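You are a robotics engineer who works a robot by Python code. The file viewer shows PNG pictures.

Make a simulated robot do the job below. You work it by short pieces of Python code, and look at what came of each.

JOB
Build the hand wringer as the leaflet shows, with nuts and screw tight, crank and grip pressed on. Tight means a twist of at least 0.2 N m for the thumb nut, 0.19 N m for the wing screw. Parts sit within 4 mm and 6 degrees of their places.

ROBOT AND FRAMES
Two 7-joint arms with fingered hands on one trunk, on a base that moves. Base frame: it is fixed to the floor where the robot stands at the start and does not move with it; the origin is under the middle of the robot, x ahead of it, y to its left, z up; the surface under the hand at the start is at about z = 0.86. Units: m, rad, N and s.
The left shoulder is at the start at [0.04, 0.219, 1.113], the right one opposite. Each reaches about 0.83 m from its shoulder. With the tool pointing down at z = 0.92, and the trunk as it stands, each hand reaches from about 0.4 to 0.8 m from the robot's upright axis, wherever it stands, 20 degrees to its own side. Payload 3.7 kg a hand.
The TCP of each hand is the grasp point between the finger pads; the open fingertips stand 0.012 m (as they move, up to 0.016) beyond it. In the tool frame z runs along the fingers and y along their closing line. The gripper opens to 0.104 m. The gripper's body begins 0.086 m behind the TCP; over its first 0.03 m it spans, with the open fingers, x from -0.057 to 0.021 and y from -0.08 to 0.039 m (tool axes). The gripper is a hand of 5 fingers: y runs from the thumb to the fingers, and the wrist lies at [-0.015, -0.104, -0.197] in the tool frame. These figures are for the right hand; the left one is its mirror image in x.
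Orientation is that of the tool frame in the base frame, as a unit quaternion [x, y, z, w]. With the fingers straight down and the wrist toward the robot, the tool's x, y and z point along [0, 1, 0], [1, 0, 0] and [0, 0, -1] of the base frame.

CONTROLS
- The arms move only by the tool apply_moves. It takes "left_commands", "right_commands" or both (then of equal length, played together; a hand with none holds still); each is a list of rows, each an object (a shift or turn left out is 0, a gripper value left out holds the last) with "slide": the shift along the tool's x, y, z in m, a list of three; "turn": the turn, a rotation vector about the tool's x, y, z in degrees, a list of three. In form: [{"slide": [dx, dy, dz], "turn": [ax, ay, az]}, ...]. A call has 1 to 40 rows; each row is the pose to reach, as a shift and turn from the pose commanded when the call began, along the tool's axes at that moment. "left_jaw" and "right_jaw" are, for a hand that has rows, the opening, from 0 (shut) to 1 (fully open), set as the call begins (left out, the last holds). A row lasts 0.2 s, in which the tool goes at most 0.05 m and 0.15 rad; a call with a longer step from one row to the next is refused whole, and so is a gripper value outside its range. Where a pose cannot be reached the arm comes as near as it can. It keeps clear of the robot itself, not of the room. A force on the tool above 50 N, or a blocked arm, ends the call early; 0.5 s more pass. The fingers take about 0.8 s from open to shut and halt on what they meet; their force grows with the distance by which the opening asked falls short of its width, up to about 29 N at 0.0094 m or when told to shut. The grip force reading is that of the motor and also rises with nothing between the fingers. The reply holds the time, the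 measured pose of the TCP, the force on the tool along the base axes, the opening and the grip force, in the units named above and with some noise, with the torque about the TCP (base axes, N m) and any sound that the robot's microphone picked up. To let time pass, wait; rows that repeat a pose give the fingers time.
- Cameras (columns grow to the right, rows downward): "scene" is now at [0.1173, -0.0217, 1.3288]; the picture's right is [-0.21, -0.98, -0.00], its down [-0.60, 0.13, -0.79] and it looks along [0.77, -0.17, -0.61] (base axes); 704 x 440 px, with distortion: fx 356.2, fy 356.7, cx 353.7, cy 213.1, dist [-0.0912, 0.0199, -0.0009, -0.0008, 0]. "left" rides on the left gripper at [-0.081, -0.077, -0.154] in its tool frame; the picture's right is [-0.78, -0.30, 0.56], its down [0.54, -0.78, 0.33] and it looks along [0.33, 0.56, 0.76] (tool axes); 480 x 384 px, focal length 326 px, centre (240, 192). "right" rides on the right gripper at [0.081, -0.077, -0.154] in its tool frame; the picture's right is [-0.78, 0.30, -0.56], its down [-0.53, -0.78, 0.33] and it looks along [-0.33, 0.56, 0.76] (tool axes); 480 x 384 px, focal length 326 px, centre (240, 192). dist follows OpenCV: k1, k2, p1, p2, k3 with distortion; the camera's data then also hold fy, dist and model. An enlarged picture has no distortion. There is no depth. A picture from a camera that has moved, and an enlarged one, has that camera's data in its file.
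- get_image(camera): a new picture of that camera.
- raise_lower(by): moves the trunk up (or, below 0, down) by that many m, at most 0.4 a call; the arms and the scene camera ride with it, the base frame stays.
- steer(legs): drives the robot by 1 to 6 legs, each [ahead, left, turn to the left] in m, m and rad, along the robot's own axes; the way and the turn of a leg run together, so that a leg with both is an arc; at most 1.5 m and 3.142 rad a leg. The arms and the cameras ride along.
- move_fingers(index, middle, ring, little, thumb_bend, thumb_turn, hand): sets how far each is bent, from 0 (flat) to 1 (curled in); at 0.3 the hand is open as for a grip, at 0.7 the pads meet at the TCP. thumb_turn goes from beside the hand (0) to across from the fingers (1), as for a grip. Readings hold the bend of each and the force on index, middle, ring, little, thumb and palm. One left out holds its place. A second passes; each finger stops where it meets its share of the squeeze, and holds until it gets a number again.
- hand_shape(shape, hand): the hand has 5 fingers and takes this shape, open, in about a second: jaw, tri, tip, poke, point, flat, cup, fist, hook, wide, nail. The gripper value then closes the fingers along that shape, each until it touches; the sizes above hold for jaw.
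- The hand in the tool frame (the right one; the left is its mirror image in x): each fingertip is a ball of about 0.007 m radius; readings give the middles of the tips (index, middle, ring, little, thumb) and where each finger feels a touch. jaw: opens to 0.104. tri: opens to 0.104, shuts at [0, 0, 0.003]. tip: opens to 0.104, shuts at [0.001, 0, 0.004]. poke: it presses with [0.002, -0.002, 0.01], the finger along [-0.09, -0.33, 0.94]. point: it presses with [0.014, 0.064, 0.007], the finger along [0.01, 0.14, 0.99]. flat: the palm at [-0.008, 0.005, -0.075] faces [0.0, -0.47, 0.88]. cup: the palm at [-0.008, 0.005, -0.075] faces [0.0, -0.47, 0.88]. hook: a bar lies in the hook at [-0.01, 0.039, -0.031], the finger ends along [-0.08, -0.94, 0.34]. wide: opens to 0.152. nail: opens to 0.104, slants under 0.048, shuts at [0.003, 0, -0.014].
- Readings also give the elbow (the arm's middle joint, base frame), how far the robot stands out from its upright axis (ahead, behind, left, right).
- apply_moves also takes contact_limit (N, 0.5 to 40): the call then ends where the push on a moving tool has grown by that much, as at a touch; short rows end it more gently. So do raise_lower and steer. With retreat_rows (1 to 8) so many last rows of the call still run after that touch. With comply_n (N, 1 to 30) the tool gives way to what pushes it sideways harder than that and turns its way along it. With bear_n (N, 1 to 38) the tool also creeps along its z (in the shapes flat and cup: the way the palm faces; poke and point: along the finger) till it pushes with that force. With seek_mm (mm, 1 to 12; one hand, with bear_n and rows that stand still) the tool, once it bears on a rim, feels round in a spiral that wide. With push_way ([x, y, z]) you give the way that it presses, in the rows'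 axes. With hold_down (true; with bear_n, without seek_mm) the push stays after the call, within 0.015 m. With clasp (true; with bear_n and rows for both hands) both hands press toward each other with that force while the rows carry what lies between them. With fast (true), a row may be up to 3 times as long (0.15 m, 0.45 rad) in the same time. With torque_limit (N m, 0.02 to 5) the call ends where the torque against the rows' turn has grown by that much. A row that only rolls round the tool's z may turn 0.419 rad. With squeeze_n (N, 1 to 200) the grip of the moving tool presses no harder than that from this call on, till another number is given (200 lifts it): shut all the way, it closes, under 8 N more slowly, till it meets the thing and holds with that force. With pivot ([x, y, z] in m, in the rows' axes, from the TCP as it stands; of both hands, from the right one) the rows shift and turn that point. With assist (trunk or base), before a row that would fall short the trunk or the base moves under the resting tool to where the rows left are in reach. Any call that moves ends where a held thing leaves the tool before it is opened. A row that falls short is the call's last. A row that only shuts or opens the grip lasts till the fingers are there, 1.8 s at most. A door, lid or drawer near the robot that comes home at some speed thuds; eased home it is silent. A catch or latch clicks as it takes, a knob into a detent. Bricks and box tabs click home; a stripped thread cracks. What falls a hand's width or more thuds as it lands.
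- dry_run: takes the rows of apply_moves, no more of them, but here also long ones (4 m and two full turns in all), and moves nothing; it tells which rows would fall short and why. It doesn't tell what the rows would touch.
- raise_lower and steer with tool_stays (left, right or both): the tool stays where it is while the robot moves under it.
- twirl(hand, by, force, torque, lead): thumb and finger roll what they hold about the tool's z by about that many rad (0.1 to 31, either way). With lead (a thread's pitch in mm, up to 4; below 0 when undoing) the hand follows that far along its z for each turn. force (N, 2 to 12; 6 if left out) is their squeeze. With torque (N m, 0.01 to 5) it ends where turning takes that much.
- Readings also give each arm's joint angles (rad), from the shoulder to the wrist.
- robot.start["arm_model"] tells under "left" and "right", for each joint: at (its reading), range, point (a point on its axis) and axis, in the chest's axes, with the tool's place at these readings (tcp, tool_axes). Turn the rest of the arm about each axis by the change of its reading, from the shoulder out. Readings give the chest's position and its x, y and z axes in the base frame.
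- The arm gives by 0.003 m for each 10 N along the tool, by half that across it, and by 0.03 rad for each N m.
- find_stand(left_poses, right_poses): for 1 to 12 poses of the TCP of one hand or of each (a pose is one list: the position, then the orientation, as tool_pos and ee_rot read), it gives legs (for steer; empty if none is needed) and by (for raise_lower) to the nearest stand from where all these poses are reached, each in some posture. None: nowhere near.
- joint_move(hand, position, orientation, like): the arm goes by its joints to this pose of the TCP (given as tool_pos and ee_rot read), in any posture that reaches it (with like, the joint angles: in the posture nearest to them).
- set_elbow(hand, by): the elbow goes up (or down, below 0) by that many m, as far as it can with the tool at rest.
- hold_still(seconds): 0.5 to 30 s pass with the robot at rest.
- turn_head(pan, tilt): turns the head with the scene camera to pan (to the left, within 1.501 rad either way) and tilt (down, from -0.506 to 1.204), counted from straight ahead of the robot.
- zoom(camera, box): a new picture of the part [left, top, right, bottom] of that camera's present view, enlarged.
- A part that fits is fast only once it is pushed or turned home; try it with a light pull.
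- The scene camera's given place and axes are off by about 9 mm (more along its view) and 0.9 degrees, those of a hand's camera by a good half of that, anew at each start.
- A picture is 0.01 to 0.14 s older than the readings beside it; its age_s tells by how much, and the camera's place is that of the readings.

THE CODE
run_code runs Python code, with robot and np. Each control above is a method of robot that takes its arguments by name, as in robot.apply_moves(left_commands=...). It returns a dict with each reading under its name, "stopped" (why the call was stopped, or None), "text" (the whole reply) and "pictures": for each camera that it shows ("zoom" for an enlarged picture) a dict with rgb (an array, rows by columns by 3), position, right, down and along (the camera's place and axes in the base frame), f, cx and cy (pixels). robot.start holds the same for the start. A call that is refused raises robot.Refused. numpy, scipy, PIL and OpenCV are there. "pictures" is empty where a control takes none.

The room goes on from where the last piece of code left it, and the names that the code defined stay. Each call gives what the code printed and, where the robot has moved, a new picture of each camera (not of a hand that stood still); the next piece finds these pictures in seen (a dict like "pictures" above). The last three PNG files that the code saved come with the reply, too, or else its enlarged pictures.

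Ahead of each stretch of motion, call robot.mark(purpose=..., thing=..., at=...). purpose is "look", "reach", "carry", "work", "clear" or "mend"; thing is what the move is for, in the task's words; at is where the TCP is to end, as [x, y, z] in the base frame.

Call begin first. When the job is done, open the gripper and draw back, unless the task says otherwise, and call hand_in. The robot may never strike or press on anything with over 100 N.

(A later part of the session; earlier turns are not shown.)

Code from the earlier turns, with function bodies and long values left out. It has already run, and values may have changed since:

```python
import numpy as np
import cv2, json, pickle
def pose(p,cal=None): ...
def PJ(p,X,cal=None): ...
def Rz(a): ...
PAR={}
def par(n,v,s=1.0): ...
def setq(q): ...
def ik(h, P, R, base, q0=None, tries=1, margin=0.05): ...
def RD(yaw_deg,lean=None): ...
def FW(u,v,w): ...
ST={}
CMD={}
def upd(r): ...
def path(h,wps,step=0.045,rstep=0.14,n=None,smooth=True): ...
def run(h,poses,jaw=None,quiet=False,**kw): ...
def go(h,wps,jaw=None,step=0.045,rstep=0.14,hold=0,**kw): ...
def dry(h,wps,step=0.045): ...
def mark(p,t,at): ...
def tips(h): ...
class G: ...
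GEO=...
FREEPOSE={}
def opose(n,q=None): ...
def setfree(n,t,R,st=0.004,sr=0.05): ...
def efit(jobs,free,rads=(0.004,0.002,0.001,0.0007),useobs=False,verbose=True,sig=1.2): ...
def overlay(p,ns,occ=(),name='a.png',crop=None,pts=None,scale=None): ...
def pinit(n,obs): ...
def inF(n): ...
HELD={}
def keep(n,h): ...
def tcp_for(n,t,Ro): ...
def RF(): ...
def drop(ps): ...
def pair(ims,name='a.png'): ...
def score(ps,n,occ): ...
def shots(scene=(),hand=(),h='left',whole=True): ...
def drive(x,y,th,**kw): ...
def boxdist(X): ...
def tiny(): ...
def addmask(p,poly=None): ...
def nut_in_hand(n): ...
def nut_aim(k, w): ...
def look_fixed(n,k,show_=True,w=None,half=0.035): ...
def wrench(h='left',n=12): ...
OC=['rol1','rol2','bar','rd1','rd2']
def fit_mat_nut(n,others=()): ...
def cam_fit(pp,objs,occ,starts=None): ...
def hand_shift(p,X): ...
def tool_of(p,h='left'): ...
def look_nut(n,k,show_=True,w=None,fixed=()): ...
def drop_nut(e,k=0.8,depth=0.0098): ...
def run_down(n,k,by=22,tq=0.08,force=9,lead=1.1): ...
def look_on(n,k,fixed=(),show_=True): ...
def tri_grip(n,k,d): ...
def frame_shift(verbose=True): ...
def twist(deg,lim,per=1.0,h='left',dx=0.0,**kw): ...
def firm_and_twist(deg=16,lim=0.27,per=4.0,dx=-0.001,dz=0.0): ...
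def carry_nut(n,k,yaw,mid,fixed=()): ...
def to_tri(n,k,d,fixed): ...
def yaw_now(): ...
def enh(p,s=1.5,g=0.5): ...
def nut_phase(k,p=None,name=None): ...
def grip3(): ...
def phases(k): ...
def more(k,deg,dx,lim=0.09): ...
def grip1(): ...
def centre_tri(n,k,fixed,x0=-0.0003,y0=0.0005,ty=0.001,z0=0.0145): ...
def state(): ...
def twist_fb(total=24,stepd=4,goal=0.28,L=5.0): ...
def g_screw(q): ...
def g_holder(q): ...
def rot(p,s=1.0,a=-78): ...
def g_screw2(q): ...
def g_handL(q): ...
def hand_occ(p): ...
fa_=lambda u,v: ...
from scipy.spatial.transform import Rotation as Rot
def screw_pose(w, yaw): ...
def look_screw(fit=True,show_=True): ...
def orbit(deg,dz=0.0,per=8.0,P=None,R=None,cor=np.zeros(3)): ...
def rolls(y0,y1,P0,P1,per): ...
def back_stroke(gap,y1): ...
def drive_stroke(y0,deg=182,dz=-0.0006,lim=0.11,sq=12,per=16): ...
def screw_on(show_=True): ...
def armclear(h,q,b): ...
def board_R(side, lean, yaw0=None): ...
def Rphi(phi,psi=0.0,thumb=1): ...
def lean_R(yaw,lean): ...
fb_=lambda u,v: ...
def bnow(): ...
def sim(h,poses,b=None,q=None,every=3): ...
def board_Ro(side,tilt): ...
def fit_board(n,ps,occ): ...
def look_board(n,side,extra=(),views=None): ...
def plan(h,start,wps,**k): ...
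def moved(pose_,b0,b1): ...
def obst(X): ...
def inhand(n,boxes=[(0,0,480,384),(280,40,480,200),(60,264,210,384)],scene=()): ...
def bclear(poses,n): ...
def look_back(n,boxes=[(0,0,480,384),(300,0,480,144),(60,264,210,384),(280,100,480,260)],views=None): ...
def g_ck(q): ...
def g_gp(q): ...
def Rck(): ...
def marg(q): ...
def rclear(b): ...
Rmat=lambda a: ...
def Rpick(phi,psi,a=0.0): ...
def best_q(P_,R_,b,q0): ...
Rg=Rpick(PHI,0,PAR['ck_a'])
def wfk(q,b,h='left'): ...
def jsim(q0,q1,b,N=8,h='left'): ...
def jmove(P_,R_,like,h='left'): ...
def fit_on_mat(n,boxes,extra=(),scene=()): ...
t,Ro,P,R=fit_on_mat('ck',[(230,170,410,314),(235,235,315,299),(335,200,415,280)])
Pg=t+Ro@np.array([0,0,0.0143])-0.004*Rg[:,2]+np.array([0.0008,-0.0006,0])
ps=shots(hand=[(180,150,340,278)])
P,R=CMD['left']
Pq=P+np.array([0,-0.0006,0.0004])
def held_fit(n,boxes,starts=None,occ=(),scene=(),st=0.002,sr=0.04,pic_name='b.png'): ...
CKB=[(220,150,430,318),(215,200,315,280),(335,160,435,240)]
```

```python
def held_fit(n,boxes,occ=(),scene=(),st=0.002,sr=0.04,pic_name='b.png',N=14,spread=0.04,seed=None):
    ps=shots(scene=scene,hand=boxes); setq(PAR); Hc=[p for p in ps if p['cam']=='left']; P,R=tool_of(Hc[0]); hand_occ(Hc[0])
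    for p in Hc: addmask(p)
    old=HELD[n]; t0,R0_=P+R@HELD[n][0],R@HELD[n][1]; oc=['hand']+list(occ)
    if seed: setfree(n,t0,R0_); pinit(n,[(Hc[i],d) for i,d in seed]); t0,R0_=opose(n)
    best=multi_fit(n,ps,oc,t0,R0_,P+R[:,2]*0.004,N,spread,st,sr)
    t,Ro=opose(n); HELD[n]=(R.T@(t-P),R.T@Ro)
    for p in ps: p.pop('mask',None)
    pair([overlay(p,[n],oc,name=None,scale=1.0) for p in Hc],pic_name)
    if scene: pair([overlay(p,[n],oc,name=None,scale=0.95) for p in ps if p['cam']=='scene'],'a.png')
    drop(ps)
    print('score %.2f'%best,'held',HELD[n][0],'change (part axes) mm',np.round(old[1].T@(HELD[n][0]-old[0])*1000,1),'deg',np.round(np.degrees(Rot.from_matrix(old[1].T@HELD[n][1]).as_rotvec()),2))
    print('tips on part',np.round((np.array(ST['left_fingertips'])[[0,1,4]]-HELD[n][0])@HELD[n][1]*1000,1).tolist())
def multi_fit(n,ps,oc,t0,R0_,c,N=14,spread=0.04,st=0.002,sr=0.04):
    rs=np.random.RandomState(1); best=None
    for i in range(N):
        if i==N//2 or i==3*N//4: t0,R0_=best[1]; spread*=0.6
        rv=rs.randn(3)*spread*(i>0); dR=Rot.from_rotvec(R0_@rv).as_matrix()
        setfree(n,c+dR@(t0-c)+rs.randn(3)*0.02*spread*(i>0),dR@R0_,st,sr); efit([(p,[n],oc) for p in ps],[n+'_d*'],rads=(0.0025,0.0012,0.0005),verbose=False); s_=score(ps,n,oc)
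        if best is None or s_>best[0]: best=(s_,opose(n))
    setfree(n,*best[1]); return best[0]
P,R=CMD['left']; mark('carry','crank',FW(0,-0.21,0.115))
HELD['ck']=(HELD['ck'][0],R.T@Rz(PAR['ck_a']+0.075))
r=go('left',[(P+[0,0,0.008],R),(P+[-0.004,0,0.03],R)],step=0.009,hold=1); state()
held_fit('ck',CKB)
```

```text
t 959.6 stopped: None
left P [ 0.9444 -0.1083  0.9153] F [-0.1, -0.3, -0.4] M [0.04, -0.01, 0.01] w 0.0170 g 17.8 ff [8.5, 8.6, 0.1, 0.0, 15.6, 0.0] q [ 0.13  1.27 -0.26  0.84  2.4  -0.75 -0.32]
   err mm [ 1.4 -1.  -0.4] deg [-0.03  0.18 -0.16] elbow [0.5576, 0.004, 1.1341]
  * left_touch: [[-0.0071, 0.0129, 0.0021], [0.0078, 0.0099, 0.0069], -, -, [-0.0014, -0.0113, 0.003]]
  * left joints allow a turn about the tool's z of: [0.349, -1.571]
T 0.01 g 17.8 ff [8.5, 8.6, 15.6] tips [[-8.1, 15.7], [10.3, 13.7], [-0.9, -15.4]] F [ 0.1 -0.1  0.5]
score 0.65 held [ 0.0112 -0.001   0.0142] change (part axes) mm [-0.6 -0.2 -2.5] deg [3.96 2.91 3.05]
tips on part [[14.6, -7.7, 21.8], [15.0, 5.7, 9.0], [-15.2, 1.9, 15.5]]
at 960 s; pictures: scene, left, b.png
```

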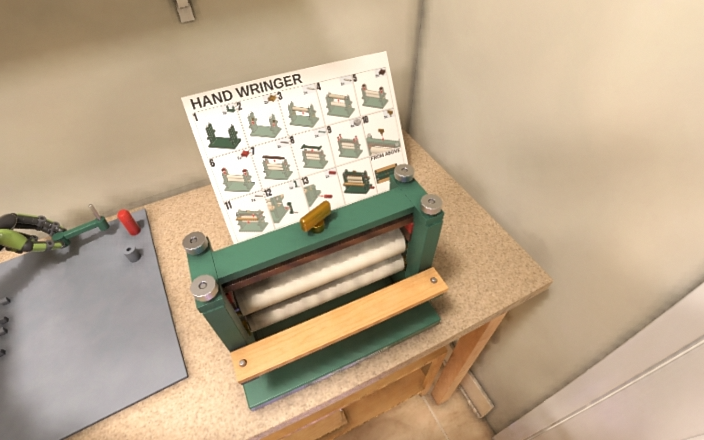

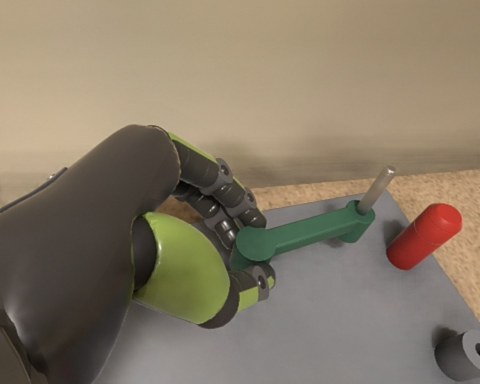

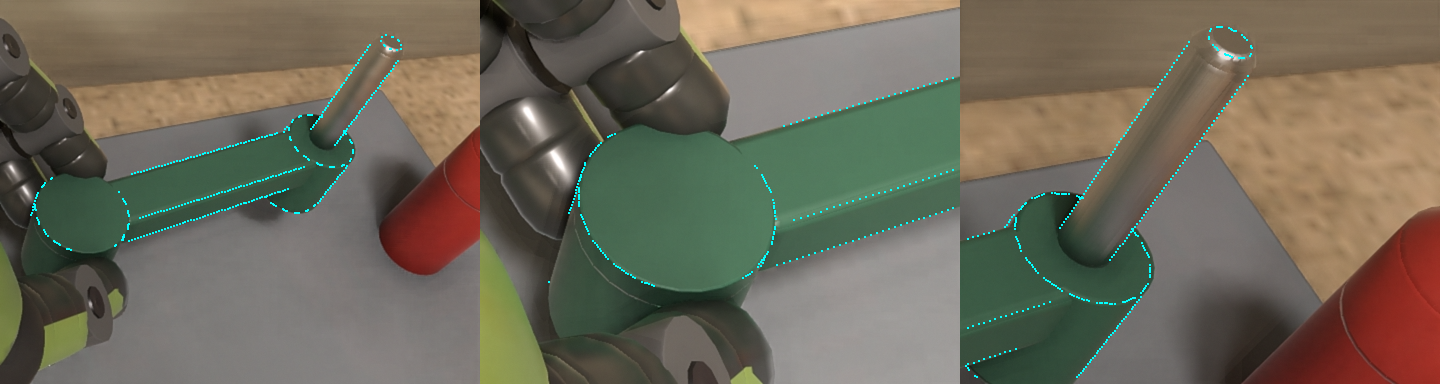

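```python
b0=bnow(); SP=(-0.03,-0.485,-0.76,b0[3]); print(rclear(SP))
def pclear(poses,n,pts,every=1,thr=0.08):
    for i,(P_,R_) in enumerate(poses):
        if i%every==every-1 or i==len(poses)-1:
            X=(pts@HELD[n][1].T+HELD[n][0])@R_.T+P_; Hn=HANDP@R_.T+P_
            print(i,np.round(RF().T@(P_-FW(0,0,0)),3),'part',{k:round(float(v.min()),3) for k,v in obst(X).items() if v.min()<thr},'hand',{k:round(float(v.min()-0.009),3) for k,v in obst(Hn).items() if v.min()<thr})
HANDP=np.array([[-0.008,0.016,0.004],[0.01,0.016,0.004],[0,-0.016,0.003],[-0.008,0.034,-0.032],[0.01,0.038,-0.035],[0.028,0.028,-0.04],[0.045,0.022,-0.05],[0.05,0.02,-0.09],[0.05,-0.02,-0.11],[-0.014,0.03,-0.085],[0,-0.04,-0.03],[0,-0.058,-0.07],[-0.005,-0.07,-0.1]])
CKP=np.array([[x,y,z] for x in(-0.012,0.012) for y in(0.012,-0.04,-0.09) for z in(0,0.024)]+[[0,-0.08,0.064]])
Pf,Rf_=tcp_for('ck',FW(0,-0.1823-0.012,0.1135),Rck()); print(RF().T@(Pf-FW(0,0,0)),np.round(RF().T@Rf_,2))
qn=np.array(ST['left_joint angles'])
car=(np.array([0.60,-0.10,1.10]),Rz(np.radians(-25))@Rphi(68,0))
qc,e,el=ik('left',*car,b0,np.array([1.95,1.5,-2.0,2.0,1.3,-1.4,0.5])); print('qc',np.round(qc,2),e,el); jsim(qn,qc,b0,8)
car2=moved(car,b0,SP); print('after drive',car2[0])
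w3=[(FW(-0.16,0.0,0.225),Rz(np.radians(-22))@Rphi(62,0)),(FW(-0.125,-0.2,0.185),Rz(np.radians(-8))@Rphi(54,-3)),(FW(-0.035,-0.235,0.135),Rf_),(Pf,Rf_)]
ps=plan('left',car2,w3); q=sim('left',ps,b=SP,q=qc,every=2); pclear(ps,'ck',CKP,2); tiny()
```

```text
-0.8801882604493672
[ 0.0003 -0.2122  0.1164] [[ 0.13  0.99 -0.05]
 [ 0.74 -0.06  0.67]
 [ 0.66 -0.13 -0.74]]
qc [ 2.23  2.35 -1.41  2.46  1.48 -1.75 -0.04] 0.0405663344814458 [0.3552 0.0709 1.1052]
0.12 [ 0.936 -0.174  1.022] z [-0.09 -0.62 -0.78] el [0.57 0.01 1.18] {} tcp {'wall': 0.094}
0.25 [ 0.901 -0.196  1.101] z [-0.12 -0.47 -0.87] el [0.56 0.02 1.23] {} tcp {}
0.38 [ 0.855 -0.186  1.152] z [-0.09 -0.29 -0.95] el [0.53 0.04 1.26] {} tcp {}
0.50 [ 0.803 -0.154  1.179] z [-0.04 -0.12 -0.99] el [0.49 0.06 1.27] {} tcp {}
0.62 [ 0.751 -0.117  1.183] z [ 0.01  0.03 -1.  ] el [0.45 0.08 1.25] {} tcp {}
0.75 [ 0.7   -0.087  1.169] z [ 0.04  0.14 -0.99] el [0.41 0.09 1.22] {} tcp {}
0.88 [ 0.655 -0.073  1.141] z [ 0.06  0.21 -0.98] el [0.37 0.09 1.17] {} tcp {}
1.00 [ 0.618 -0.082  1.109] z [ 0.09  0.24 -0.97] el [0.36 0.07 1.11] {} tcp {}
after drive [ 0.4075 -0.2687  1.1   ]
1 [ 0.4  -0.35  1.1 ] [ 2.13  1.82 -1.6   2.46  1.4  -1.84  0.58] 0.069 [ 0.33 -0.09  1.2 ] {}
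3 [ 0.4  -0.44  1.09] [ 2.07  1.18 -1.8   2.46  1.35 -1.96  1.28] 0.052 [ 0.44 -0.23  1.29] {}
5 [ 0.39 -0.53  1.09] [ 2.04  0.81 -1.91  2.46  1.3  -1.96  1.68] 0.003 [ 0.45 -0.34  1.33] {}
7 [ 0.4  -0.61  1.07] [ 1.94  0.52 -1.92  2.1   1.33 -1.95  1.7 ] 0.000 [ 0.44 -0.43  1.33] {}
9 [ 0.41 -0.69  1.05] [ 1.84  0.27 -1.94  1.66  1.34 -1.94  1.59] 0.000 [ 0.41 -0.51  1.31] {'wall': 0.09}
11 [ 0.47 -0.74  1.02] [ 1.73  0.11 -2.    1.18  1.3  -1.86  1.31] 0.000 [ 0.39 -0.56  1.27] {'wall': 0.034}
13 [ 0.53 -0.73  0.98] [ 1.61  0.08 -2.07  0.84  1.24 -1.72  1.09] 0.000 [ 0.38 -0.57  1.24] {'frame': 0.061, 'wall': 0.038}
1 [-0.161  0.155  0.232] part {'frame': 0.054} hand {}
3 [-0.16   0.069  0.228] part {} hand {}
5 [-0.156 -0.016  0.221] part {} hand {}
7 [-0.143 -0.1    0.205] part {'frame': 0.035} hand {'frame': 0.05}
9 [-0.124 -0.179  0.187] part {'frame': 0.024} hand {'frame': 0.044}
11 [-0.068 -0.221  0.153] part {'frame': 0.05, 'table': 0.056} hand {'frame': 0.05}
13 [ 0.    -0.212  0.116] part {'frame': 0.031, 'table': 0.019} hand {'frame': 0.04}
at 960 s; pictures: a.png
```

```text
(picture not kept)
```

```python
SP=(-0.05,-0.485,-0.76,b0[3]); print(rclear(SP))
car2=(np.array([0.46,-0.275,1.08]),RD(-52)); car=moved(car2,SP,b0); print(car[0])
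w2=[(np.array([0.90,-0.10,0.97]),Rz(np.radians(-8))@Rpick(32,0)),(np.array([0.78,-0.09,1.04]),Rz(np.radians(-25))@Rpick(14,0)),car]
ps=path('left',w2,0.035,0.11); qc=sim('left',ps,every=3); dry('left',w2); pclear(ps,'ck',CKP,3)
w3=[(FW(-0.122,0.15,0.235),RD(-50)),(FW(-0.122,0.04,0.245),RD(-40)),(FW(-0.122,-0.09,0.24),Rz(np.radians(-20))@Rphi(76,0)),(FW(-0.105,-0.215,0.21),Rz(np.radians(-6))@Rphi(60,-3)),(FW(-0.03,-0.232,0.14),Rf_),(Pf,Rf_)]
ps=plan('left',car2,w3); q=sim('left',ps,b=SP,q=qc,every=2); pclear(ps,'ck',CKP,2); tiny()
```

```text
-0.8801882604493672
[ 0.6726 -0.0953  1.08  ]
2 [ 0.89 -0.1   0.98] [ 0.34  1.72 -0.91  1.24  2.81 -0.6  -0.52] 0.000 [0.54 0.04 1.26] {}
5 [ 0.81 -0.09  1.02] [ 0.48  2.04 -1.09  1.63  2.78 -0.53 -0.65] 0.000 [0.48 0.05 1.35] {}
8 [ 0.73 -0.09  1.06] [ 0.6   2.31 -1.18  1.95  2.7  -0.51 -0.81] 0.000 [0.41 0.04 1.4 ] {}
10 [ 0.67 -0.1   1.08] [ 0.7   2.48 -1.22  2.14  2.64 -0.53 -0.93] 0.000 [0.35 0.04 1.42] {}
every row is in reach
left fingertips at the last pose, as now bent (base frame): [[0.679, -0.112, 1.076], [0.69, -0.098, 1.077], [0.687, -0.074, 1.146], [0.694, -0.065, 1.15], [0.66, -0.085, 1.077]]
2 [0.305 0.446 0.111] part {'table': 0.062} hand {}
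5 [0.224 0.446 0.16 ] part {} hand {}
8 [0.144 0.44  0.196] part {} hand {}
10 [0.09  0.433 0.216] part {} hand {}
1 [ 0.44 -0.36  1.1 ] [ 0.53  2.52 -0.94  2.33  2.47 -0.36 -0.49] 0.000 [ 0.18 -0.13  1.45] {}
3 [ 0.43 -0.44  1.11] [ 0.28  2.52 -0.54  2.44  1.7  -0.3   0.69] 0.000 [ 0.22 -0.17  1.48] {}
5 [ 0.43 -0.53  1.11] [-0.12  2.52  0.09  2.41  1.36 -0.71  1.49] 0.000 [ 0.29 -0.25  1.48] {}
7 [ 0.42 -0.62  1.1 ] [-0.75  2.52  0.83  2.14  1.39 -1.4   1.64] 0.000 [ 0.39 -0.36  1.42] {}
9 [ 0.43 -0.7   1.08] [-1.1   2.52  1.16  1.9   1.32 -1.61  1.55] 0.056 [ 0.42 -0.39  1.35] {}
11 [ 0.47 -0.74  1.03] [-1.1   2.52  1.02  1.79  1.31 -1.43  1.44] 0.112 [ 0.42 -0.39  1.34] {'frame': 0.066}
13 [ 0.53 -0.73  0.98] [-1.1   2.52  0.84  1.69  1.27 -1.25  1.36] 0.130 [ 0.42 -0.39  1.34] {'frame': 0.009}
1 [-0.12   0.154  0.233] part {'frame': 0.05} hand {'frame': 0.026}
3 [-0.122  0.068  0.242] part {'frame': 0.071} hand {'frame': 0.049}
5 [-0.122 -0.019  0.243] part {'frame': 0.072} hand {'frame': 0.063}
7 [-0.119 -0.105  0.235] part {'frame': 0.018} hand {'frame': 0.028}
9 [-0.106 -0.186  0.214] part {'frame': 0.043} hand {'frame': 0.031}
11 [-0.062 -0.225  0.169] part {'frame': 0.052, 'table': 0.071} hand {'frame': 0.053}
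13 [ 0.    -0.212  0.116] part {'frame': 0.031, 'table': 0.019} hand {'frame': 0.04}
at 960 s; pictures: scene, a.png
```

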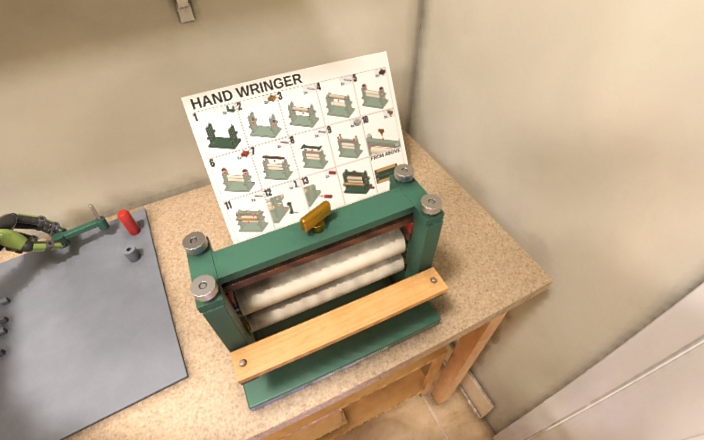

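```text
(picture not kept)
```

```python
car2=(np.array([0.46,-0.275,1.04]),RD(-52)); car=moved(car2,SP,b0)
qc,e,el=ik('left',*car,b0,np.array([1.95,1.8,-1.85,2.0,1.8,-1.3,-0.6])); print(np.round(qc,2),e,el)
def jsim2(q0,q1,b,n,pts,N=10):
    for f in np.linspace(0,1,N+1)[1:]:
        q=q0+(q1-q0)*f; T,Rt=wfk(q,b); c,Pw=armclear('left',q,b); X=(pts@HELD[n][1].T+HELD[n][0])@Rt.T+T
        print('%.2f'%f,np.round(T,3),'z',np.round(Rt[:,2],2),'wrist',np.round(Pw[6],2),'cam',np.round(T+Rt@np.array([-0.087,-0.087,-0.168]),2),'part lo',np.round(X[X[:,2].argmin()],3),{k:round(float(v),3) for k,v in c.items() if v<0.08},{k:round(float(v.min()),3) for k,v in obst(X).items() if v.min()<0.08})
jsim2(qn,qc,b0,'ck',CKP)
w3=[(FW(-0.128,0.15,0.225),RD(-48)),(FW(-0.13,0.04,0.245),RD(-38)),(FW(-0.135,-0.09,0.235),Rz(np.radians(-18))@Rphi(76,0)),(FW(-0.112,-0.215,0.205),Rz(np.radians(-6))@Rphi(60,-3)),(FW(-0.03,-0.228,0.14),Rf_),(Pf,Rf_)]
ps=plan('left',car2,w3); q=sim('left',ps,b=SP,q=qc,every=2); pclear(ps,'ck',CKP,1); tiny()
```

```text
[ 1.98  2.32 -1.68  2.15  1.64 -1.28 -0.32] 6.653846372148763e-05 [0.3454 0.0854 1.1472]
0.10 [ 0.944 -0.146  0.982] z [-0.05 -0.62 -0.79] wrist [ 0.88 -0.03  1.09] cam [ 0.85 -0.09  1.16] part lo [ 0.93  -0.235  0.948] {} {'table': 0.08, 'wall': 0.073}
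0.20 [ 0.933 -0.164  1.034] z [-0.07 -0.51 -0.86] wrist [ 0.88 -0.05  1.15] cam [ 0.83 -0.12  1.21] part lo [ 0.908 -0.245  0.99 ] {} {}
0.30 [ 0.912 -0.163  1.075] z [-0.06 -0.39 -0.92] wrist [ 0.87 -0.06  1.2 ] cam [ 0.81 -0.13  1.25] part lo [ 0.883 -0.234  1.019] {} {}
0.40 [ 0.885 -0.148  1.102] z [-0.04 -0.27 -0.96] wrist [ 0.84 -0.06  1.24] cam [ 0.77 -0.13  1.28] part lo [ 0.854 -0.209  1.036] {} {}
0.50 [ 0.853 -0.125  1.117] z [-0.02 -0.16 -0.99] wrist [ 0.81 -0.05  1.26] cam [ 0.73 -0.12  1.29] part lo [ 0.821 -0.177  1.044] {} {}
0.60 [ 0.817 -0.1    1.12 ] z [-0.   -0.08 -1.  ] wrist [ 0.77 -0.03  1.27] cam [ 0.7  -0.1   1.29] part lo [ 0.786 -0.145  1.042] {} {}
0.70 [ 0.779 -0.08   1.11 ] z [ 0.   -0.01 -1.  ] wrist [ 0.73 -0.02  1.26] cam [ 0.66 -0.09  1.28] part lo [ 0.747 -0.119  1.03 ] {} {}
0.80 [ 0.741 -0.07   1.091] z [-0.    0.02 -1.  ] wrist [ 0.7  -0.02  1.25] cam [ 0.62 -0.08  1.26] part lo [ 0.708 -0.106  1.01 ] {} {}
0.90 [ 0.704 -0.074  1.066] z [-0.    0.02 -1.  ] wrist [ 0.66 -0.02  1.22] cam [ 0.58 -0.09  1.23] part lo [ 0.67  -0.109  0.984] {} {}
1.00 [ 0.673 -0.095  1.04 ] z [ 0.  0. -1.] wrist [ 0.63 -0.04  1.19] cam [ 0.55 -0.1   1.21] part lo [ 0.637 -0.131  0.959] {} {}
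1 [ 0.44 -0.35  1.08] [ 1.96  2.16 -1.59  2.36  1.56 -1.31  0.11] 0.000 [ 0.21 -0.05  1.17] {}
3 [ 0.43 -0.44  1.1 ] [ 1.94  1.84 -1.56  2.46  1.4  -1.37  0.67] 0.001 [ 0.3  -0.08  1.21] {}
5 [ 0.42 -0.52  1.11] [ 1.9   1.34 -1.59  2.45  1.21 -1.61  1.25] 0.000 [ 0.4  -0.19  1.26] {}
7 [ 0.41 -0.61  1.1 ] [ 1.85  0.81 -1.67  2.19  1.18 -1.87  1.58] 0.000 [ 0.44 -0.35  1.29] {}
9 [ 0.42 -0.69  1.08] [ 1.79  0.42 -1.75  1.69  1.21 -1.96  1.53] 0.000 [ 0.42 -0.47  1.29] {}
11 [ 0.47 -0.74  1.03] [ 1.69  0.18 -1.86  1.17  1.17 -1.9   1.26] 0.000 [ 0.38 -0.54  1.26] {'wall': 0.037}
13 [ 0.53 -0.73  0.98] [ 1.56  0.08 -1.95  0.74  1.11 -1.73  0.99] 0.000 [ 0.36 -0.56  1.22] {'frame': 0.063, 'wall': 0.038}
0 [-0.117  0.2    0.197] part {'frame': 0.041} hand {'frame': 0.034}
1 [-0.124  0.161  0.216] part {'frame': 0.049} hand {'frame': 0.027}
2 [-0.128  0.12   0.229] part {'frame': 0.058} hand {'frame': 0.031}
3 [-0.129  0.076  0.238] part {'frame': 0.072} hand {'frame': 0.045}
4 [-0.13   0.032  0.242] part {} hand {'frame': 0.07}
5 [-0.132 -0.012  0.241] part {} hand {'frame': 0.071}
6 [-0.133 -0.056  0.237] part {'frame': 0.05} hand {'frame': 0.064}
7 [-0.131 -0.1    0.231] part {'frame': 0.026} hand {'frame': 0.04}
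8 [-0.125 -0.143  0.222] part {'frame': 0.02} hand {'frame': 0.03}
9 [-0.115 -0.183  0.211] part {'frame': 0.041} hand {'frame': 0.035}
10 [-0.097 -0.21   0.194] part {'frame': 0.051} hand {'frame': 0.042}
11 [-0.067 -0.222  0.169] part {'frame': 0.05, 'table': 0.071} hand {'frame': 0.05}
12 [-0.033 -0.222  0.142] part {'frame': 0.05, 'table': 0.045} hand {'frame': 0.05}
13 [ 0.    -0.212  0.116] part {'frame': 0.031, 'table': 0.019} hand {'frame': 0.04}
at 960 s; pictures: a.png
```

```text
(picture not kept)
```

```python
r=go('left',[(np.array([0.925,-0.10,0.965]),Rz(np.radians(-3))@Rpick(38,0))],step=0.03,quiet=True)
qn=np.array(ST['left_joint angles']); jsim2(qn,qc,bnow(),'ck',CKP,5)
r=jmove(*car,qc); state()
r=drive(*SP[:3]); state()
r=upd(robot.turn_head(pan=0.38,tilt=0.72))
held_fit('ck',CKB,N=10,spread=0.03)
```

```text
0.20 [ 0.902 -0.174  1.048] z [-0.12 -0.42 -0.9 ] wrist [ 0.86 -0.07  1.17] cam [ 0.81 -0.14  1.23] part lo [ 0.871 -0.248  0.996] {} {}
0.40 [ 0.856 -0.157  1.105] z [-0.08 -0.18 -0.98] wrist [ 0.82 -0.08  1.25] cam [ 0.75 -0.15  1.28] part lo [ 0.82  -0.21   1.035] {} {}
0.60 [ 0.795 -0.1    1.123] z [-0.02  0.   -1.  ] wrist [ 0.75 -0.04  1.28] cam [ 0.68 -0.11  1.29] part lo [ 0.761 -0.138  1.042] {} {}
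0.80 [ 0.727 -0.063  1.092] z [-0.01  0.06 -1.  ] wrist [ 0.68 -0.02  1.25] cam [ 0.61 -0.09  1.26] part lo [ 0.693 -0.096  1.009] {} {}
1.00 [ 0.673 -0.095  1.035] z [ 0.  0. -1.] wrist [ 0.63 -0.04  1.19] cam [ 0.55 -0.1   1.2 ] part lo [ 0.637 -0.131  0.954] {} {}
t 966.1 stopped: None
left P [ 0.6724 -0.0956  1.0398] F [0.6, 0.2, -0.5] M [-0.01, 0.0, -0.01] w 0.0163 g 17.8 ff [9.1, 8.2, 0.0, 0.0, 15.2, 0.1] q [ 1.9   2.33 -1.64  2.16  1.67 -1.22 -0.32]
   err mm [-0.2 -0.3 -0.2] deg [0.21 0.09 0.06] elbow [0.3432, 0.0873, 1.1668]
  * left_touch: [[-0.0074, 0.0115, 0.0027], [0.0084, 0.0098, 0.0056], -, -, [-0.0006, -0.0118, 0.0045]]
T -0.01 g 17.8 ff [9.1, 8.2, 15.2] tips [[-8.0, 15.7], [10.0, 14.9], [-0.2, -16.1]] F [0.6 0.3 0.5]
stand [-0.0486, -0.4857, -0.756] None L [ 0.4578 -0.2695  1.0397] out [0.278, 0.293, 0.58, 0.429]
T 0.01 g 17.7 ff [8.9, 8.1, 14.9] tips [[-8.0, 15.7], [10.0, 14.9], [0.2, -17.4]] F [0.  0.9 1. ]
score 0.67 held [ 0.0108 -0.0015  0.0144] change (part axes) mm [-0.6 -0.4  0.1] deg [-3.48 -0.62  0.11]
tips on part [[15.5, -8.3, 21.2], [16.8, 4.5, 8.6], [-16.3, 2.1, 14.6]]
at 970 s; pictures: scene, right, left, b.png
```

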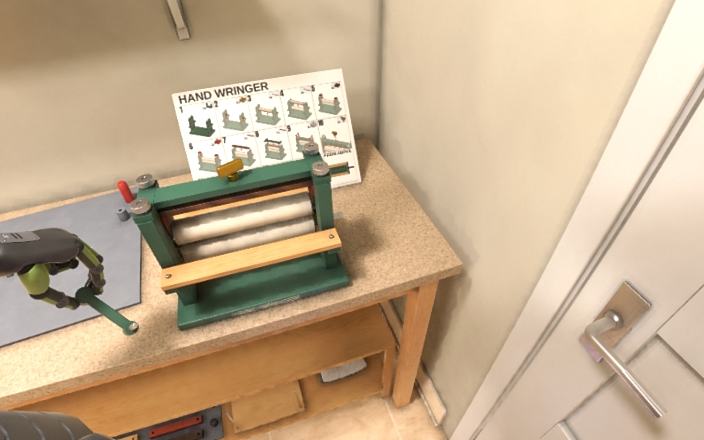

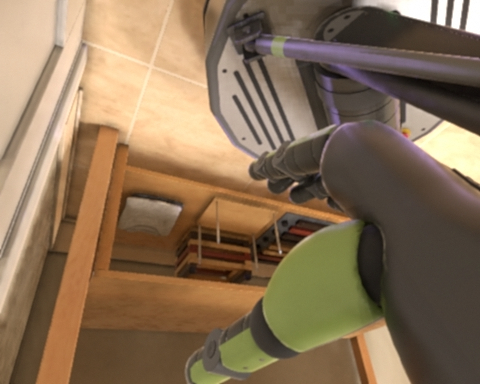

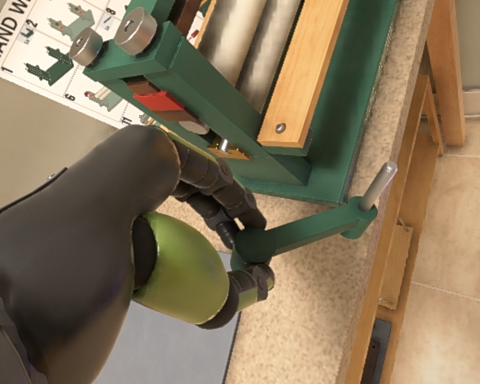

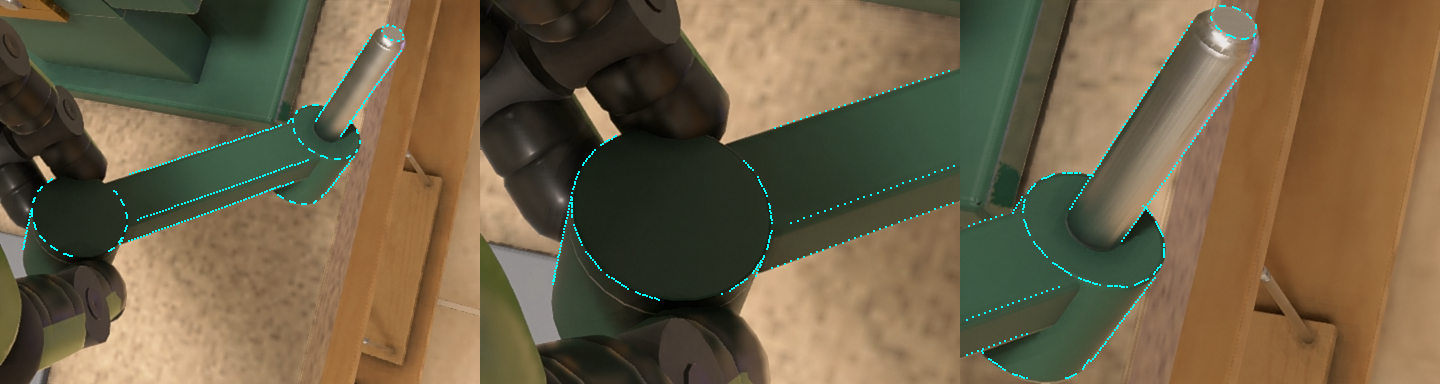

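```python
frame_shift()
ps=shots(scene=[(FW(0,-0.165,0.12),0.035)]); setq(PAR); overlay(ps[0],['F','rol1'],['bd1','rol2'],name='a.png',scale=1.5); drop(ps)
Pf,Rf_=tcp_for('ck',FW(0,-0.1823-0.010,0.1135),Rck()); print(RF().T@(Pf-FW(0,0,0)),np.round(RF().T@Rf_,2))
w3=[(FW(-0.128,0.15,0.225),RD(-48)),(FW(-0.132,0.04,0.245),RD(-38)),(FW(-0.140,-0.09,0.23),Rz(np.radians(-18))@Rphi(76,0)),(FW(-0.115,-0.215,0.195),Rz(np.radians(-6))@Rphi(60,-3)),(FW(-0.03,-0.225,0.135),Rphi(49,-6)),(Pf,Rf_)]
ps=path('left',w3,0.03,0.1); q=sim('left',ps,every=3); pclear(ps,'ck',CKP,2); dry('left',w3)
```

```text
scene correction at frame corners mm [[-0.3, 0.3, 0.5], [-0.2, 0.3, 0.4], [-0.2, 0.3, 0.4]]
[ 0.0011 -0.2102  0.1157] [[ 0.12  0.99 -0.06]
 [ 0.7  -0.04  0.72]
 [ 0.71 -0.13 -0.7 ]]
2 [ 0.44 -0.35  1.08] [ 1.87  2.18 -1.53  2.36  1.59 -1.25  0.1 ] 0.000 [ 0.2  -0.05  1.18] {}
5 [ 0.43 -0.43  1.1 ] [ 1.84  1.86 -1.47  2.46  1.42 -1.34  0.66] 0.002 [ 0.29 -0.08  1.21] {}
8 [ 0.42 -0.52  1.1 ] [ 1.81  1.35 -1.5   2.46  1.21 -1.63  1.24] 0.002 [ 0.4  -0.19  1.25] {}
11 [ 0.41 -0.61  1.09] [ 1.77  0.81 -1.59  2.22  1.15 -1.92  1.58] 0.000 [ 0.44 -0.35  1.28] {}
14 [ 0.42 -0.69  1.07] [ 1.77  0.42 -1.75  1.72  1.2  -1.96  1.56] 0.000 [ 0.42 -0.47  1.29] {}
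17 [ 0.46 -0.74  1.03] [ 1.68  0.18 -1.87  1.18  1.18 -1.9   1.32] 0.000 [ 0.38 -0.54  1.26] {'wall': 0.037}
20 [ 0.54 -0.73  0.98] [ 1.53  0.01 -1.98  0.62  1.12 -1.74  0.93] 0.000 [ 0.35 -0.58  1.21] {'frame': 0.068, 'wall': 0.034}
1 [-0.12   0.192  0.203] part {'frame': 0.043} hand {'frame': 0.033}
3 [-0.128  0.138  0.226] part {'frame': 0.058} hand {'frame': 0.028}
5 [-0.131  0.08   0.238] part {'frame': 0.071} hand {'frame': 0.045}
7 [-0.133  0.021  0.242] part {} hand {}
9 [-0.137 -0.038  0.236] part {'frame': 0.063} hand {}
11 [-0.137 -0.097  0.227] part {'frame': 0.033} hand {'frame': 0.046}
13 [-0.127 -0.154  0.212] part {'frame': 0.031} hand {'frame': 0.033}
15 [-0.112 -0.205  0.194] part {'frame': 0.051} hand {'frame': 0.044}
17 [-0.071 -0.22   0.164] part {'frame': 0.048, 'table': 0.065} hand {'frame': 0.048}
19 [-0.022 -0.219  0.131] part {'frame': 0.046, 'table': 0.033} hand {'frame': 0.046}
20 [ 0.001 -0.21   0.116] part {'frame': 0.029, 'table': 0.019} hand {'frame': 0.038}
every row is in reach
left fingertips at the last pose, as now bent (base frame): [[0.549, -0.736, 0.97], [0.552, -0.724, 0.983], [0.537, -0.762, 1.044], [0.538, -0.757, 1.055], [0.519, -0.728, 0.98]]
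at 970 s; pictures: scene, b.png, a.png
```

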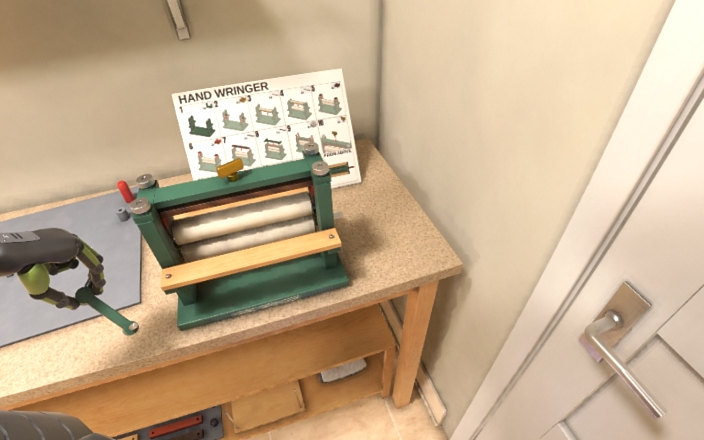

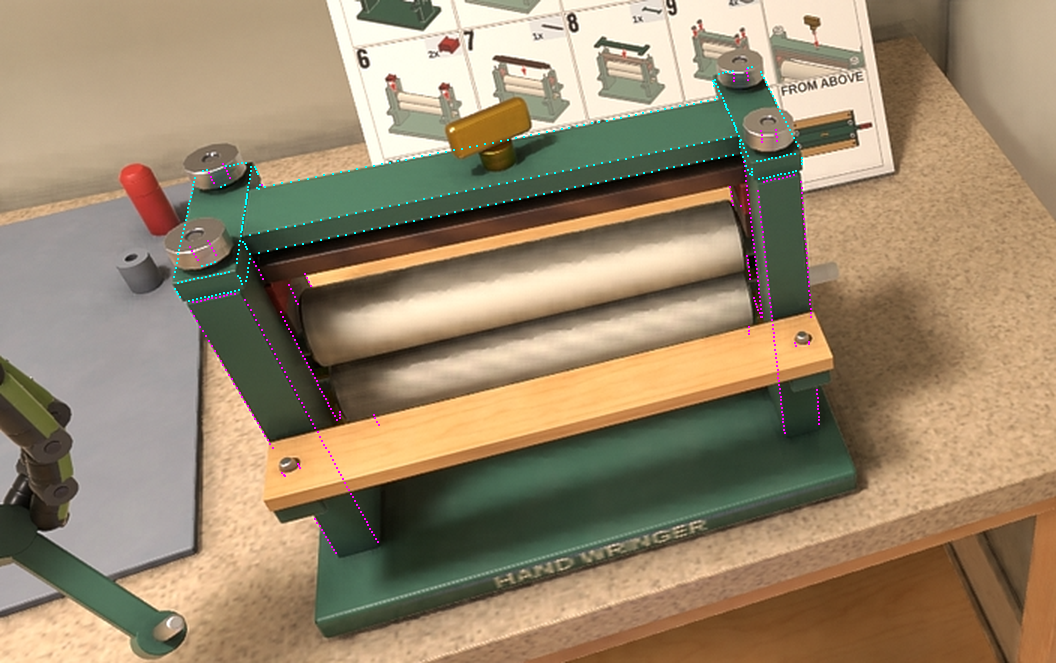

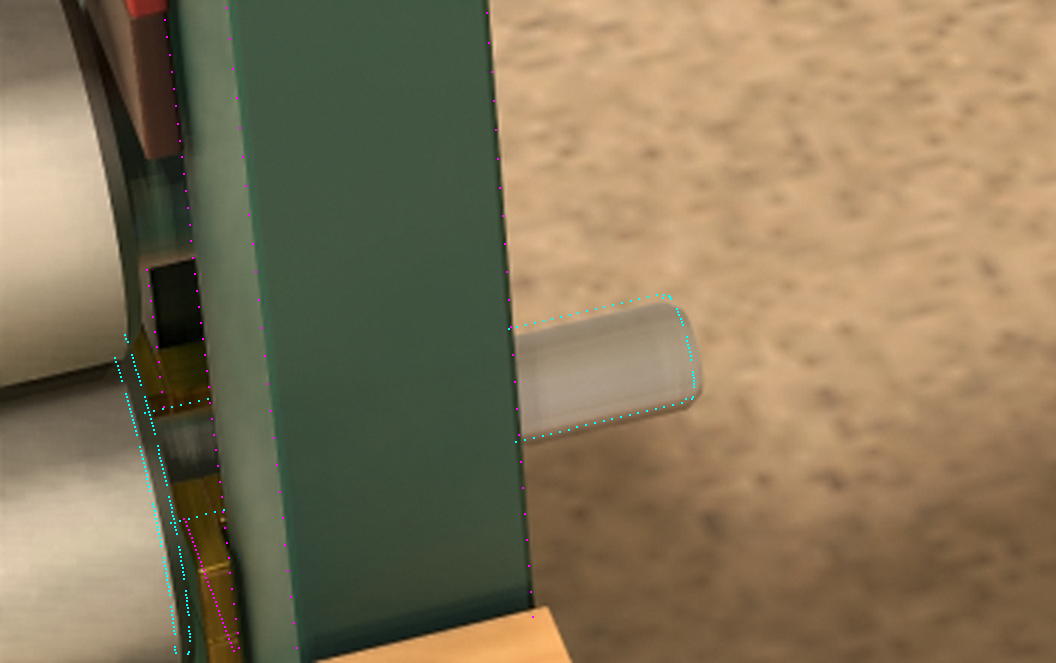

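```python
mark('carry','crank',Pf)
r=go('left',w3[:5],step=0.028,rstep=0.09,hold=1); state()
print(armclear('left',np.array(ST['left_joint angles']),bnow())[0])
```

```text
t 975.3 stopped: None
left P [ 0.5029 -0.7439  1.0011] F [-0.6, -0.1, -0.8] M [-0.02, 0.01, 0.01] w 0.0162 g 17.3 ff [9.6, 8.1, 0.1, 0.0, 15.6, 0.0] q [ 1.66  0.03 -2.08  0.81  1.3  -1.78  1.13]
   err mm [-0.8 -1.   1.8] deg [ 0.08 -0.07 -0.02] elbow [0.3554, -0.575, 1.2479]
  * left_touch: [[-0.0067, 0.0111, 0.0018], [0.0063, 0.01, 0.0057], -, -, [-0.0013, -0.0122, 0.0024]]
  * left joints allow a turn about the tool's z of: [1.571, -0.349]
T 0.01 g 17.3 ff [9.6, 8.1, 15.6] tips [[-8.0, 15.7], [7.9, 13.7], [-0.4, -15.6]] F [-0.7 -0.5  0.6]
{'frame': np.float64(0.09611342544316914), 'leaf': np.float64(0.3497733545745092), 'table': np.float64(0.18532277316435422), 'wall': np.float64(0.022035999464195512)}
at 975 s; pictures: scene, left
```

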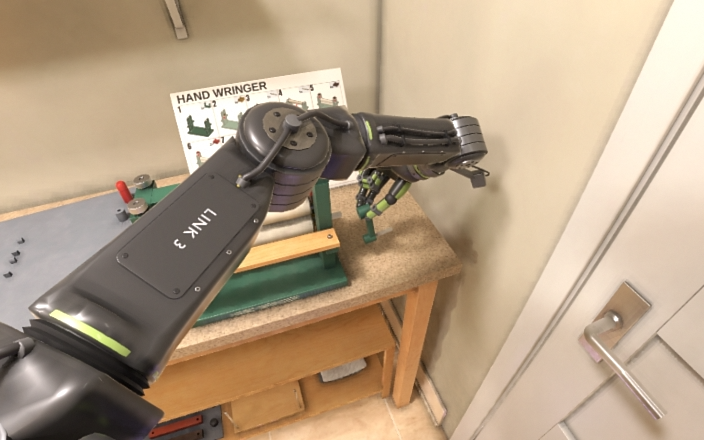

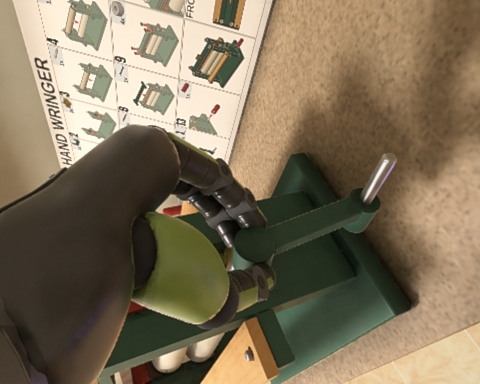

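```python
def armmask(S,P,R):
    c,Pw=armclear('left',np.array(ST['left_joint angles']),bnow())
    for p in S:
        m=np.zeros(p['rgb'].shape[:2],np.uint8); o,Rc=pose(p); tp=np.array(ST['left_fingertips'])
        segs=[(Pw[1],Pw[3],0.066),(Pw[3],Pw[5],0.055),(Pw[5],Pw[6],0.05),(Pw[6],P+R@np.array([0.012,-0.01,-0.09]),0.045)]
        for a_,b_,rad in segs:
            for f in np.linspace(0,1,14):
                X=a_+(b_-a_)*f; dep=(X-o)@Rc[:,2]
                if dep>0.05:
                    uv=PJ(p,X)[0]/p['scale']
                    if np.abs(uv).max()<1e5: cv2.circle(m,(int(uv[0]),int(uv[1])),int(rad*p['f']/dep),1,-1)
        p['mask']=m>0
def look_side(n,target,hand,scene,fixed=('F','rol1'),N=10,spread=0.025,Rgoal=None):
    ps=shots(scene=scene,hand=hand); setq(PAR)
    S=[p for p in ps if p['cam']=='scene']; Hc=[p for p in ps if p['cam']=='left']
    P,R=tool_of(Hc[0]); hand_occ(Hc[0]); setfree(n,P+R@HELD[n][0],R@HELD[n][1]); occ=OC+[n,'hand','bd1','bd2','beam']
    for p in Hc: addmask(p)
    armmask(S,P,R)
    s1=cam_fit(Hc,list(fixed),occ); s0=cam_fit(S,list(fixed),occ,[(0,0),(0.001,0),(0,0.001),(0,-0.001)])
    Pv=hand_shift(Hc[0],P); setfree('hand',Pv,R); oc2=['hand','F','bd1']+[f for f in fixed if f!='F']
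    old=HELD[n]; sb=multi_fit(n,ps,oc2,Pv+R@HELD[n][0],R@HELD[n][1],Pv+R[:,2]*0.004,N,spread)
    t,Ro=opose(n); HELD[n]=(R.T@(t-Pv),R.T@Ro); Rgoal=Rck() if Rgoal is None else Rgoal
    e=RF().T@(t-target); rot=np.degrees(RF().T@Rot.from_matrix(Ro@Rgoal.T).as_rotvec())
    print('scores part %.2f (scene %.2f) hand-cam %.2f scene-cam %.2f'%(sb,score(S,n,oc2),s1,s0),'mouth uvw mm',np.round(e*1000,1),'rot uvw',np.round(rot,2),'fit-cmd',np.round(RF().T@(Pv-CMD['left'][0])*1000,1))
    print('in-hand change',np.round(old[1].T@(HELD[n][0]-old[0])*1000,1),np.round(np.degrees(Rot.from_matrix(old[1].T@HELD[n][1]).as_rotvec()),2),'tips on part',np.round((np.array(ST['left_fingertips'])[[0,1,4]]-HELD[n][0])@HELD[n][1]*1000,1).tolist())
    for p in ps: p.pop('mask',None)
    pair([overlay(p,list(fixed)+[n],occ,name=None,scale=1.0) for p in S[:2]],'a.png'); pair([overlay(p,list(fixed)+[n],occ,name=None,scale=1.0) for p in Hc[:3]],'b.png')
    drop(ps); return e,rot
SH=FW(0,-0.1823,0.1135)
HB=[(150,120,440,384),(215,195,335,291),(325,145,435,233),(260,250,420,378)]
SV=[(FW(-0.01,-0.195,0.115),0.036),(FW(-0.01,-0.19,0.05),0.06),(FW(-0.03,-0.15,0.1),0.13)]
e,rot=look_side('ck',SH,HB,SV)
```

```text
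scores part 0.62 (scene 0.57) hand-cam 0.33 scene-cam 0.72 mouth uvw mm [-32.  -26.1  17.7] rot uvw [-8.75 -2.81  2.46] fit-cmd [-0.9 -1.1  1.4]
in-hand change [ 0.8 -1.6 -0.2] [-4.44 -0.28  1.21] tips on part [[14.6, -8.7, 20.8], [14.7, 4.0, 11.0], [-15.3, 2.0, 15.2]]
at 975 s; pictures: a.png, b.png
```

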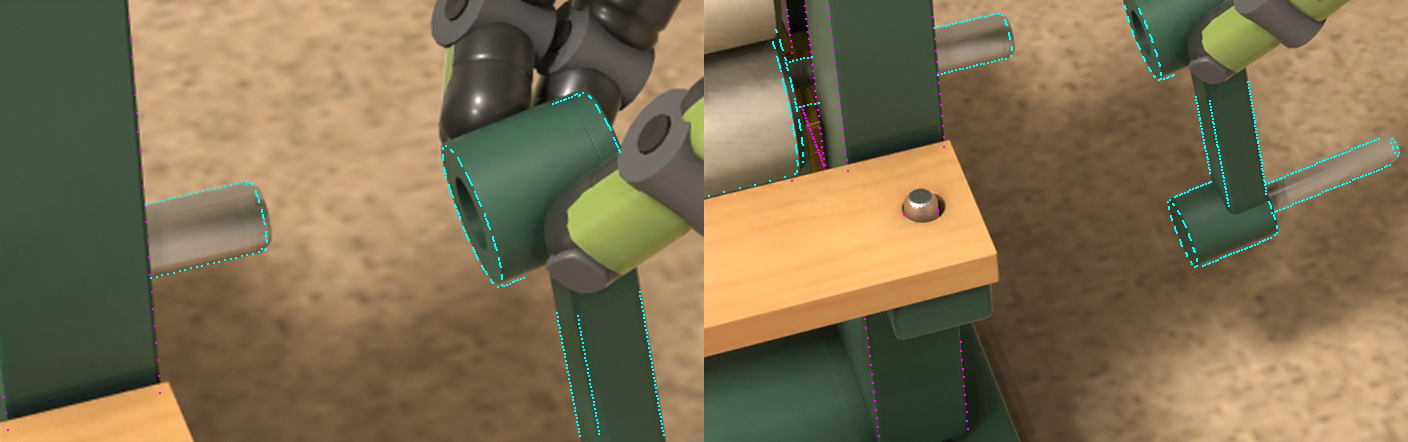

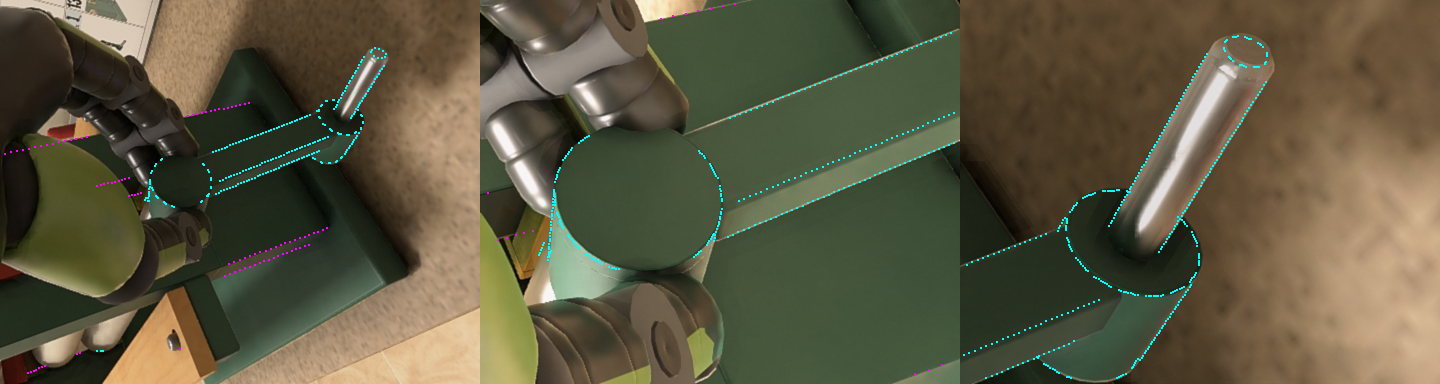

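```python
def g_F2(q):
    g=G(); bu,bv,bt,U,V_,t_=[q[k] for k in('bu','bv','bt','U','V','t')]; r=q['f2r']
    for k in(1,-1):
        g.cyl([k*(bu-r),-bv+r,r],[k*(bu-r),bv-r,r],r,False)
        g.edge([k*(bu-0.3*r),-bv+2*r,0.3*r],[k*(bu-0.3*r),bv-2*r,0.3*r]); g.edge([k*(bu-0.3*r),-bv+2*r,bt-0.3*r],[k*(bu-0.3*r),bv-2*r,bt-0.3*r])
        g.edge([k*U,-V_-t_,bt],[k*U,-V_+t_,bt])
        e=0.0003
        lo,hi=np.array([k*(U+0.002),-V_-t_+e*0,q['hb']-q['f2h']+e]),np.array([k*(q['Ub']-e),-V_+t_,q['hb']])
        g.edge([lo[0],lo[1],lo[2]],[hi[0],lo[1],lo[2]]); g.edge([hi[0],lo[1],lo[2]],[hi[0],hi[1],lo[2]]); g.edge([hi[0],lo[1],lo[2]],[hi[0],lo[1],hi[2]]); g.edge([lo[0],lo[1],hi[2]],[hi[0],lo[1],hi[2]])
    g.edge([-bu+2*r,-bv+0.3*r,0.3*r],[bu-2*r,-bv+0.3*r,0.3*r]); g.edge([-U,-V_-t_,bt],[U,-V_-t_,bt])
    return g
GEO['F2']=g_F2; par('f2r',0.002,0.001); par('f2h',0.0125,0.001); setfree('F2',*opose('F'))
ps=shots(scene=[(FW(-0.06,-0.13,0.125),0.04),(FW(-0.03,-0.15,0.1),0.13),(FW(-0.05,-0.13,0.02),0.06)],hand=[(150,120,440,384),(200,300,305,384),(280,220,430,340),(250,140,350,220)]); setq(PAR)
S=ps[:3]; Hc=ps[3:]; P,R=tool_of(Hc[0]); hand_occ(Hc[0]); occ=OC+['ck','hand','bd1','bd2','beam','F']
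for p in Hc: addmask(p)
armmask(S,P,R); print(cam_fit(S,['F','rol1'],occ,[(0,0)]))
setfree('bd1',FW(-0.0719,0,0.1206),RF(),np.array([0.0006,0.0006,0.0002]),np.array([0.001,0.001,0.003]))
efit([(p,['bd1'],occ) for p in S],['bd1_d*'],rads=(0.0015,0.0008,0.0005),verbose=False); print(inF('bd1'),score(S,'bd1',occ)); setfree('bd1',*opose('bd1'))
print(cam_fit(Hc,['bd1','F2','F'],occ),[score(Hc,o,occ) for o in('bd1','F2','F')],np.round(RF().T@(hand_shift(Hc[0],P)-CMD['left'][0])*1000,1))
for p in ps: p.pop('mask',None)
pair([overlay(p,['F','F2','bd1'],occ,name=None,scale=0.8) for p in S],'a.png'); pair([overlay(p,['F','F2','bd1'],occ,name=None,scale=1.0) for p in Hc],'b.png'); drop(ps)
```

```text
0.6483569146290893
(array([-0.071 , -0.0011,  0.1207]), array([-0.0187, -0.003 ,  0.1068])) 0.9618044535212756
0.5262186231519358 [np.float64(0.6164995595387612), np.float64(0.4359376867651104), np.float64(0.5689318927975869)] [-1.2 -1.7  2. ]
at 975 s; pictures: a.png, b.png
```

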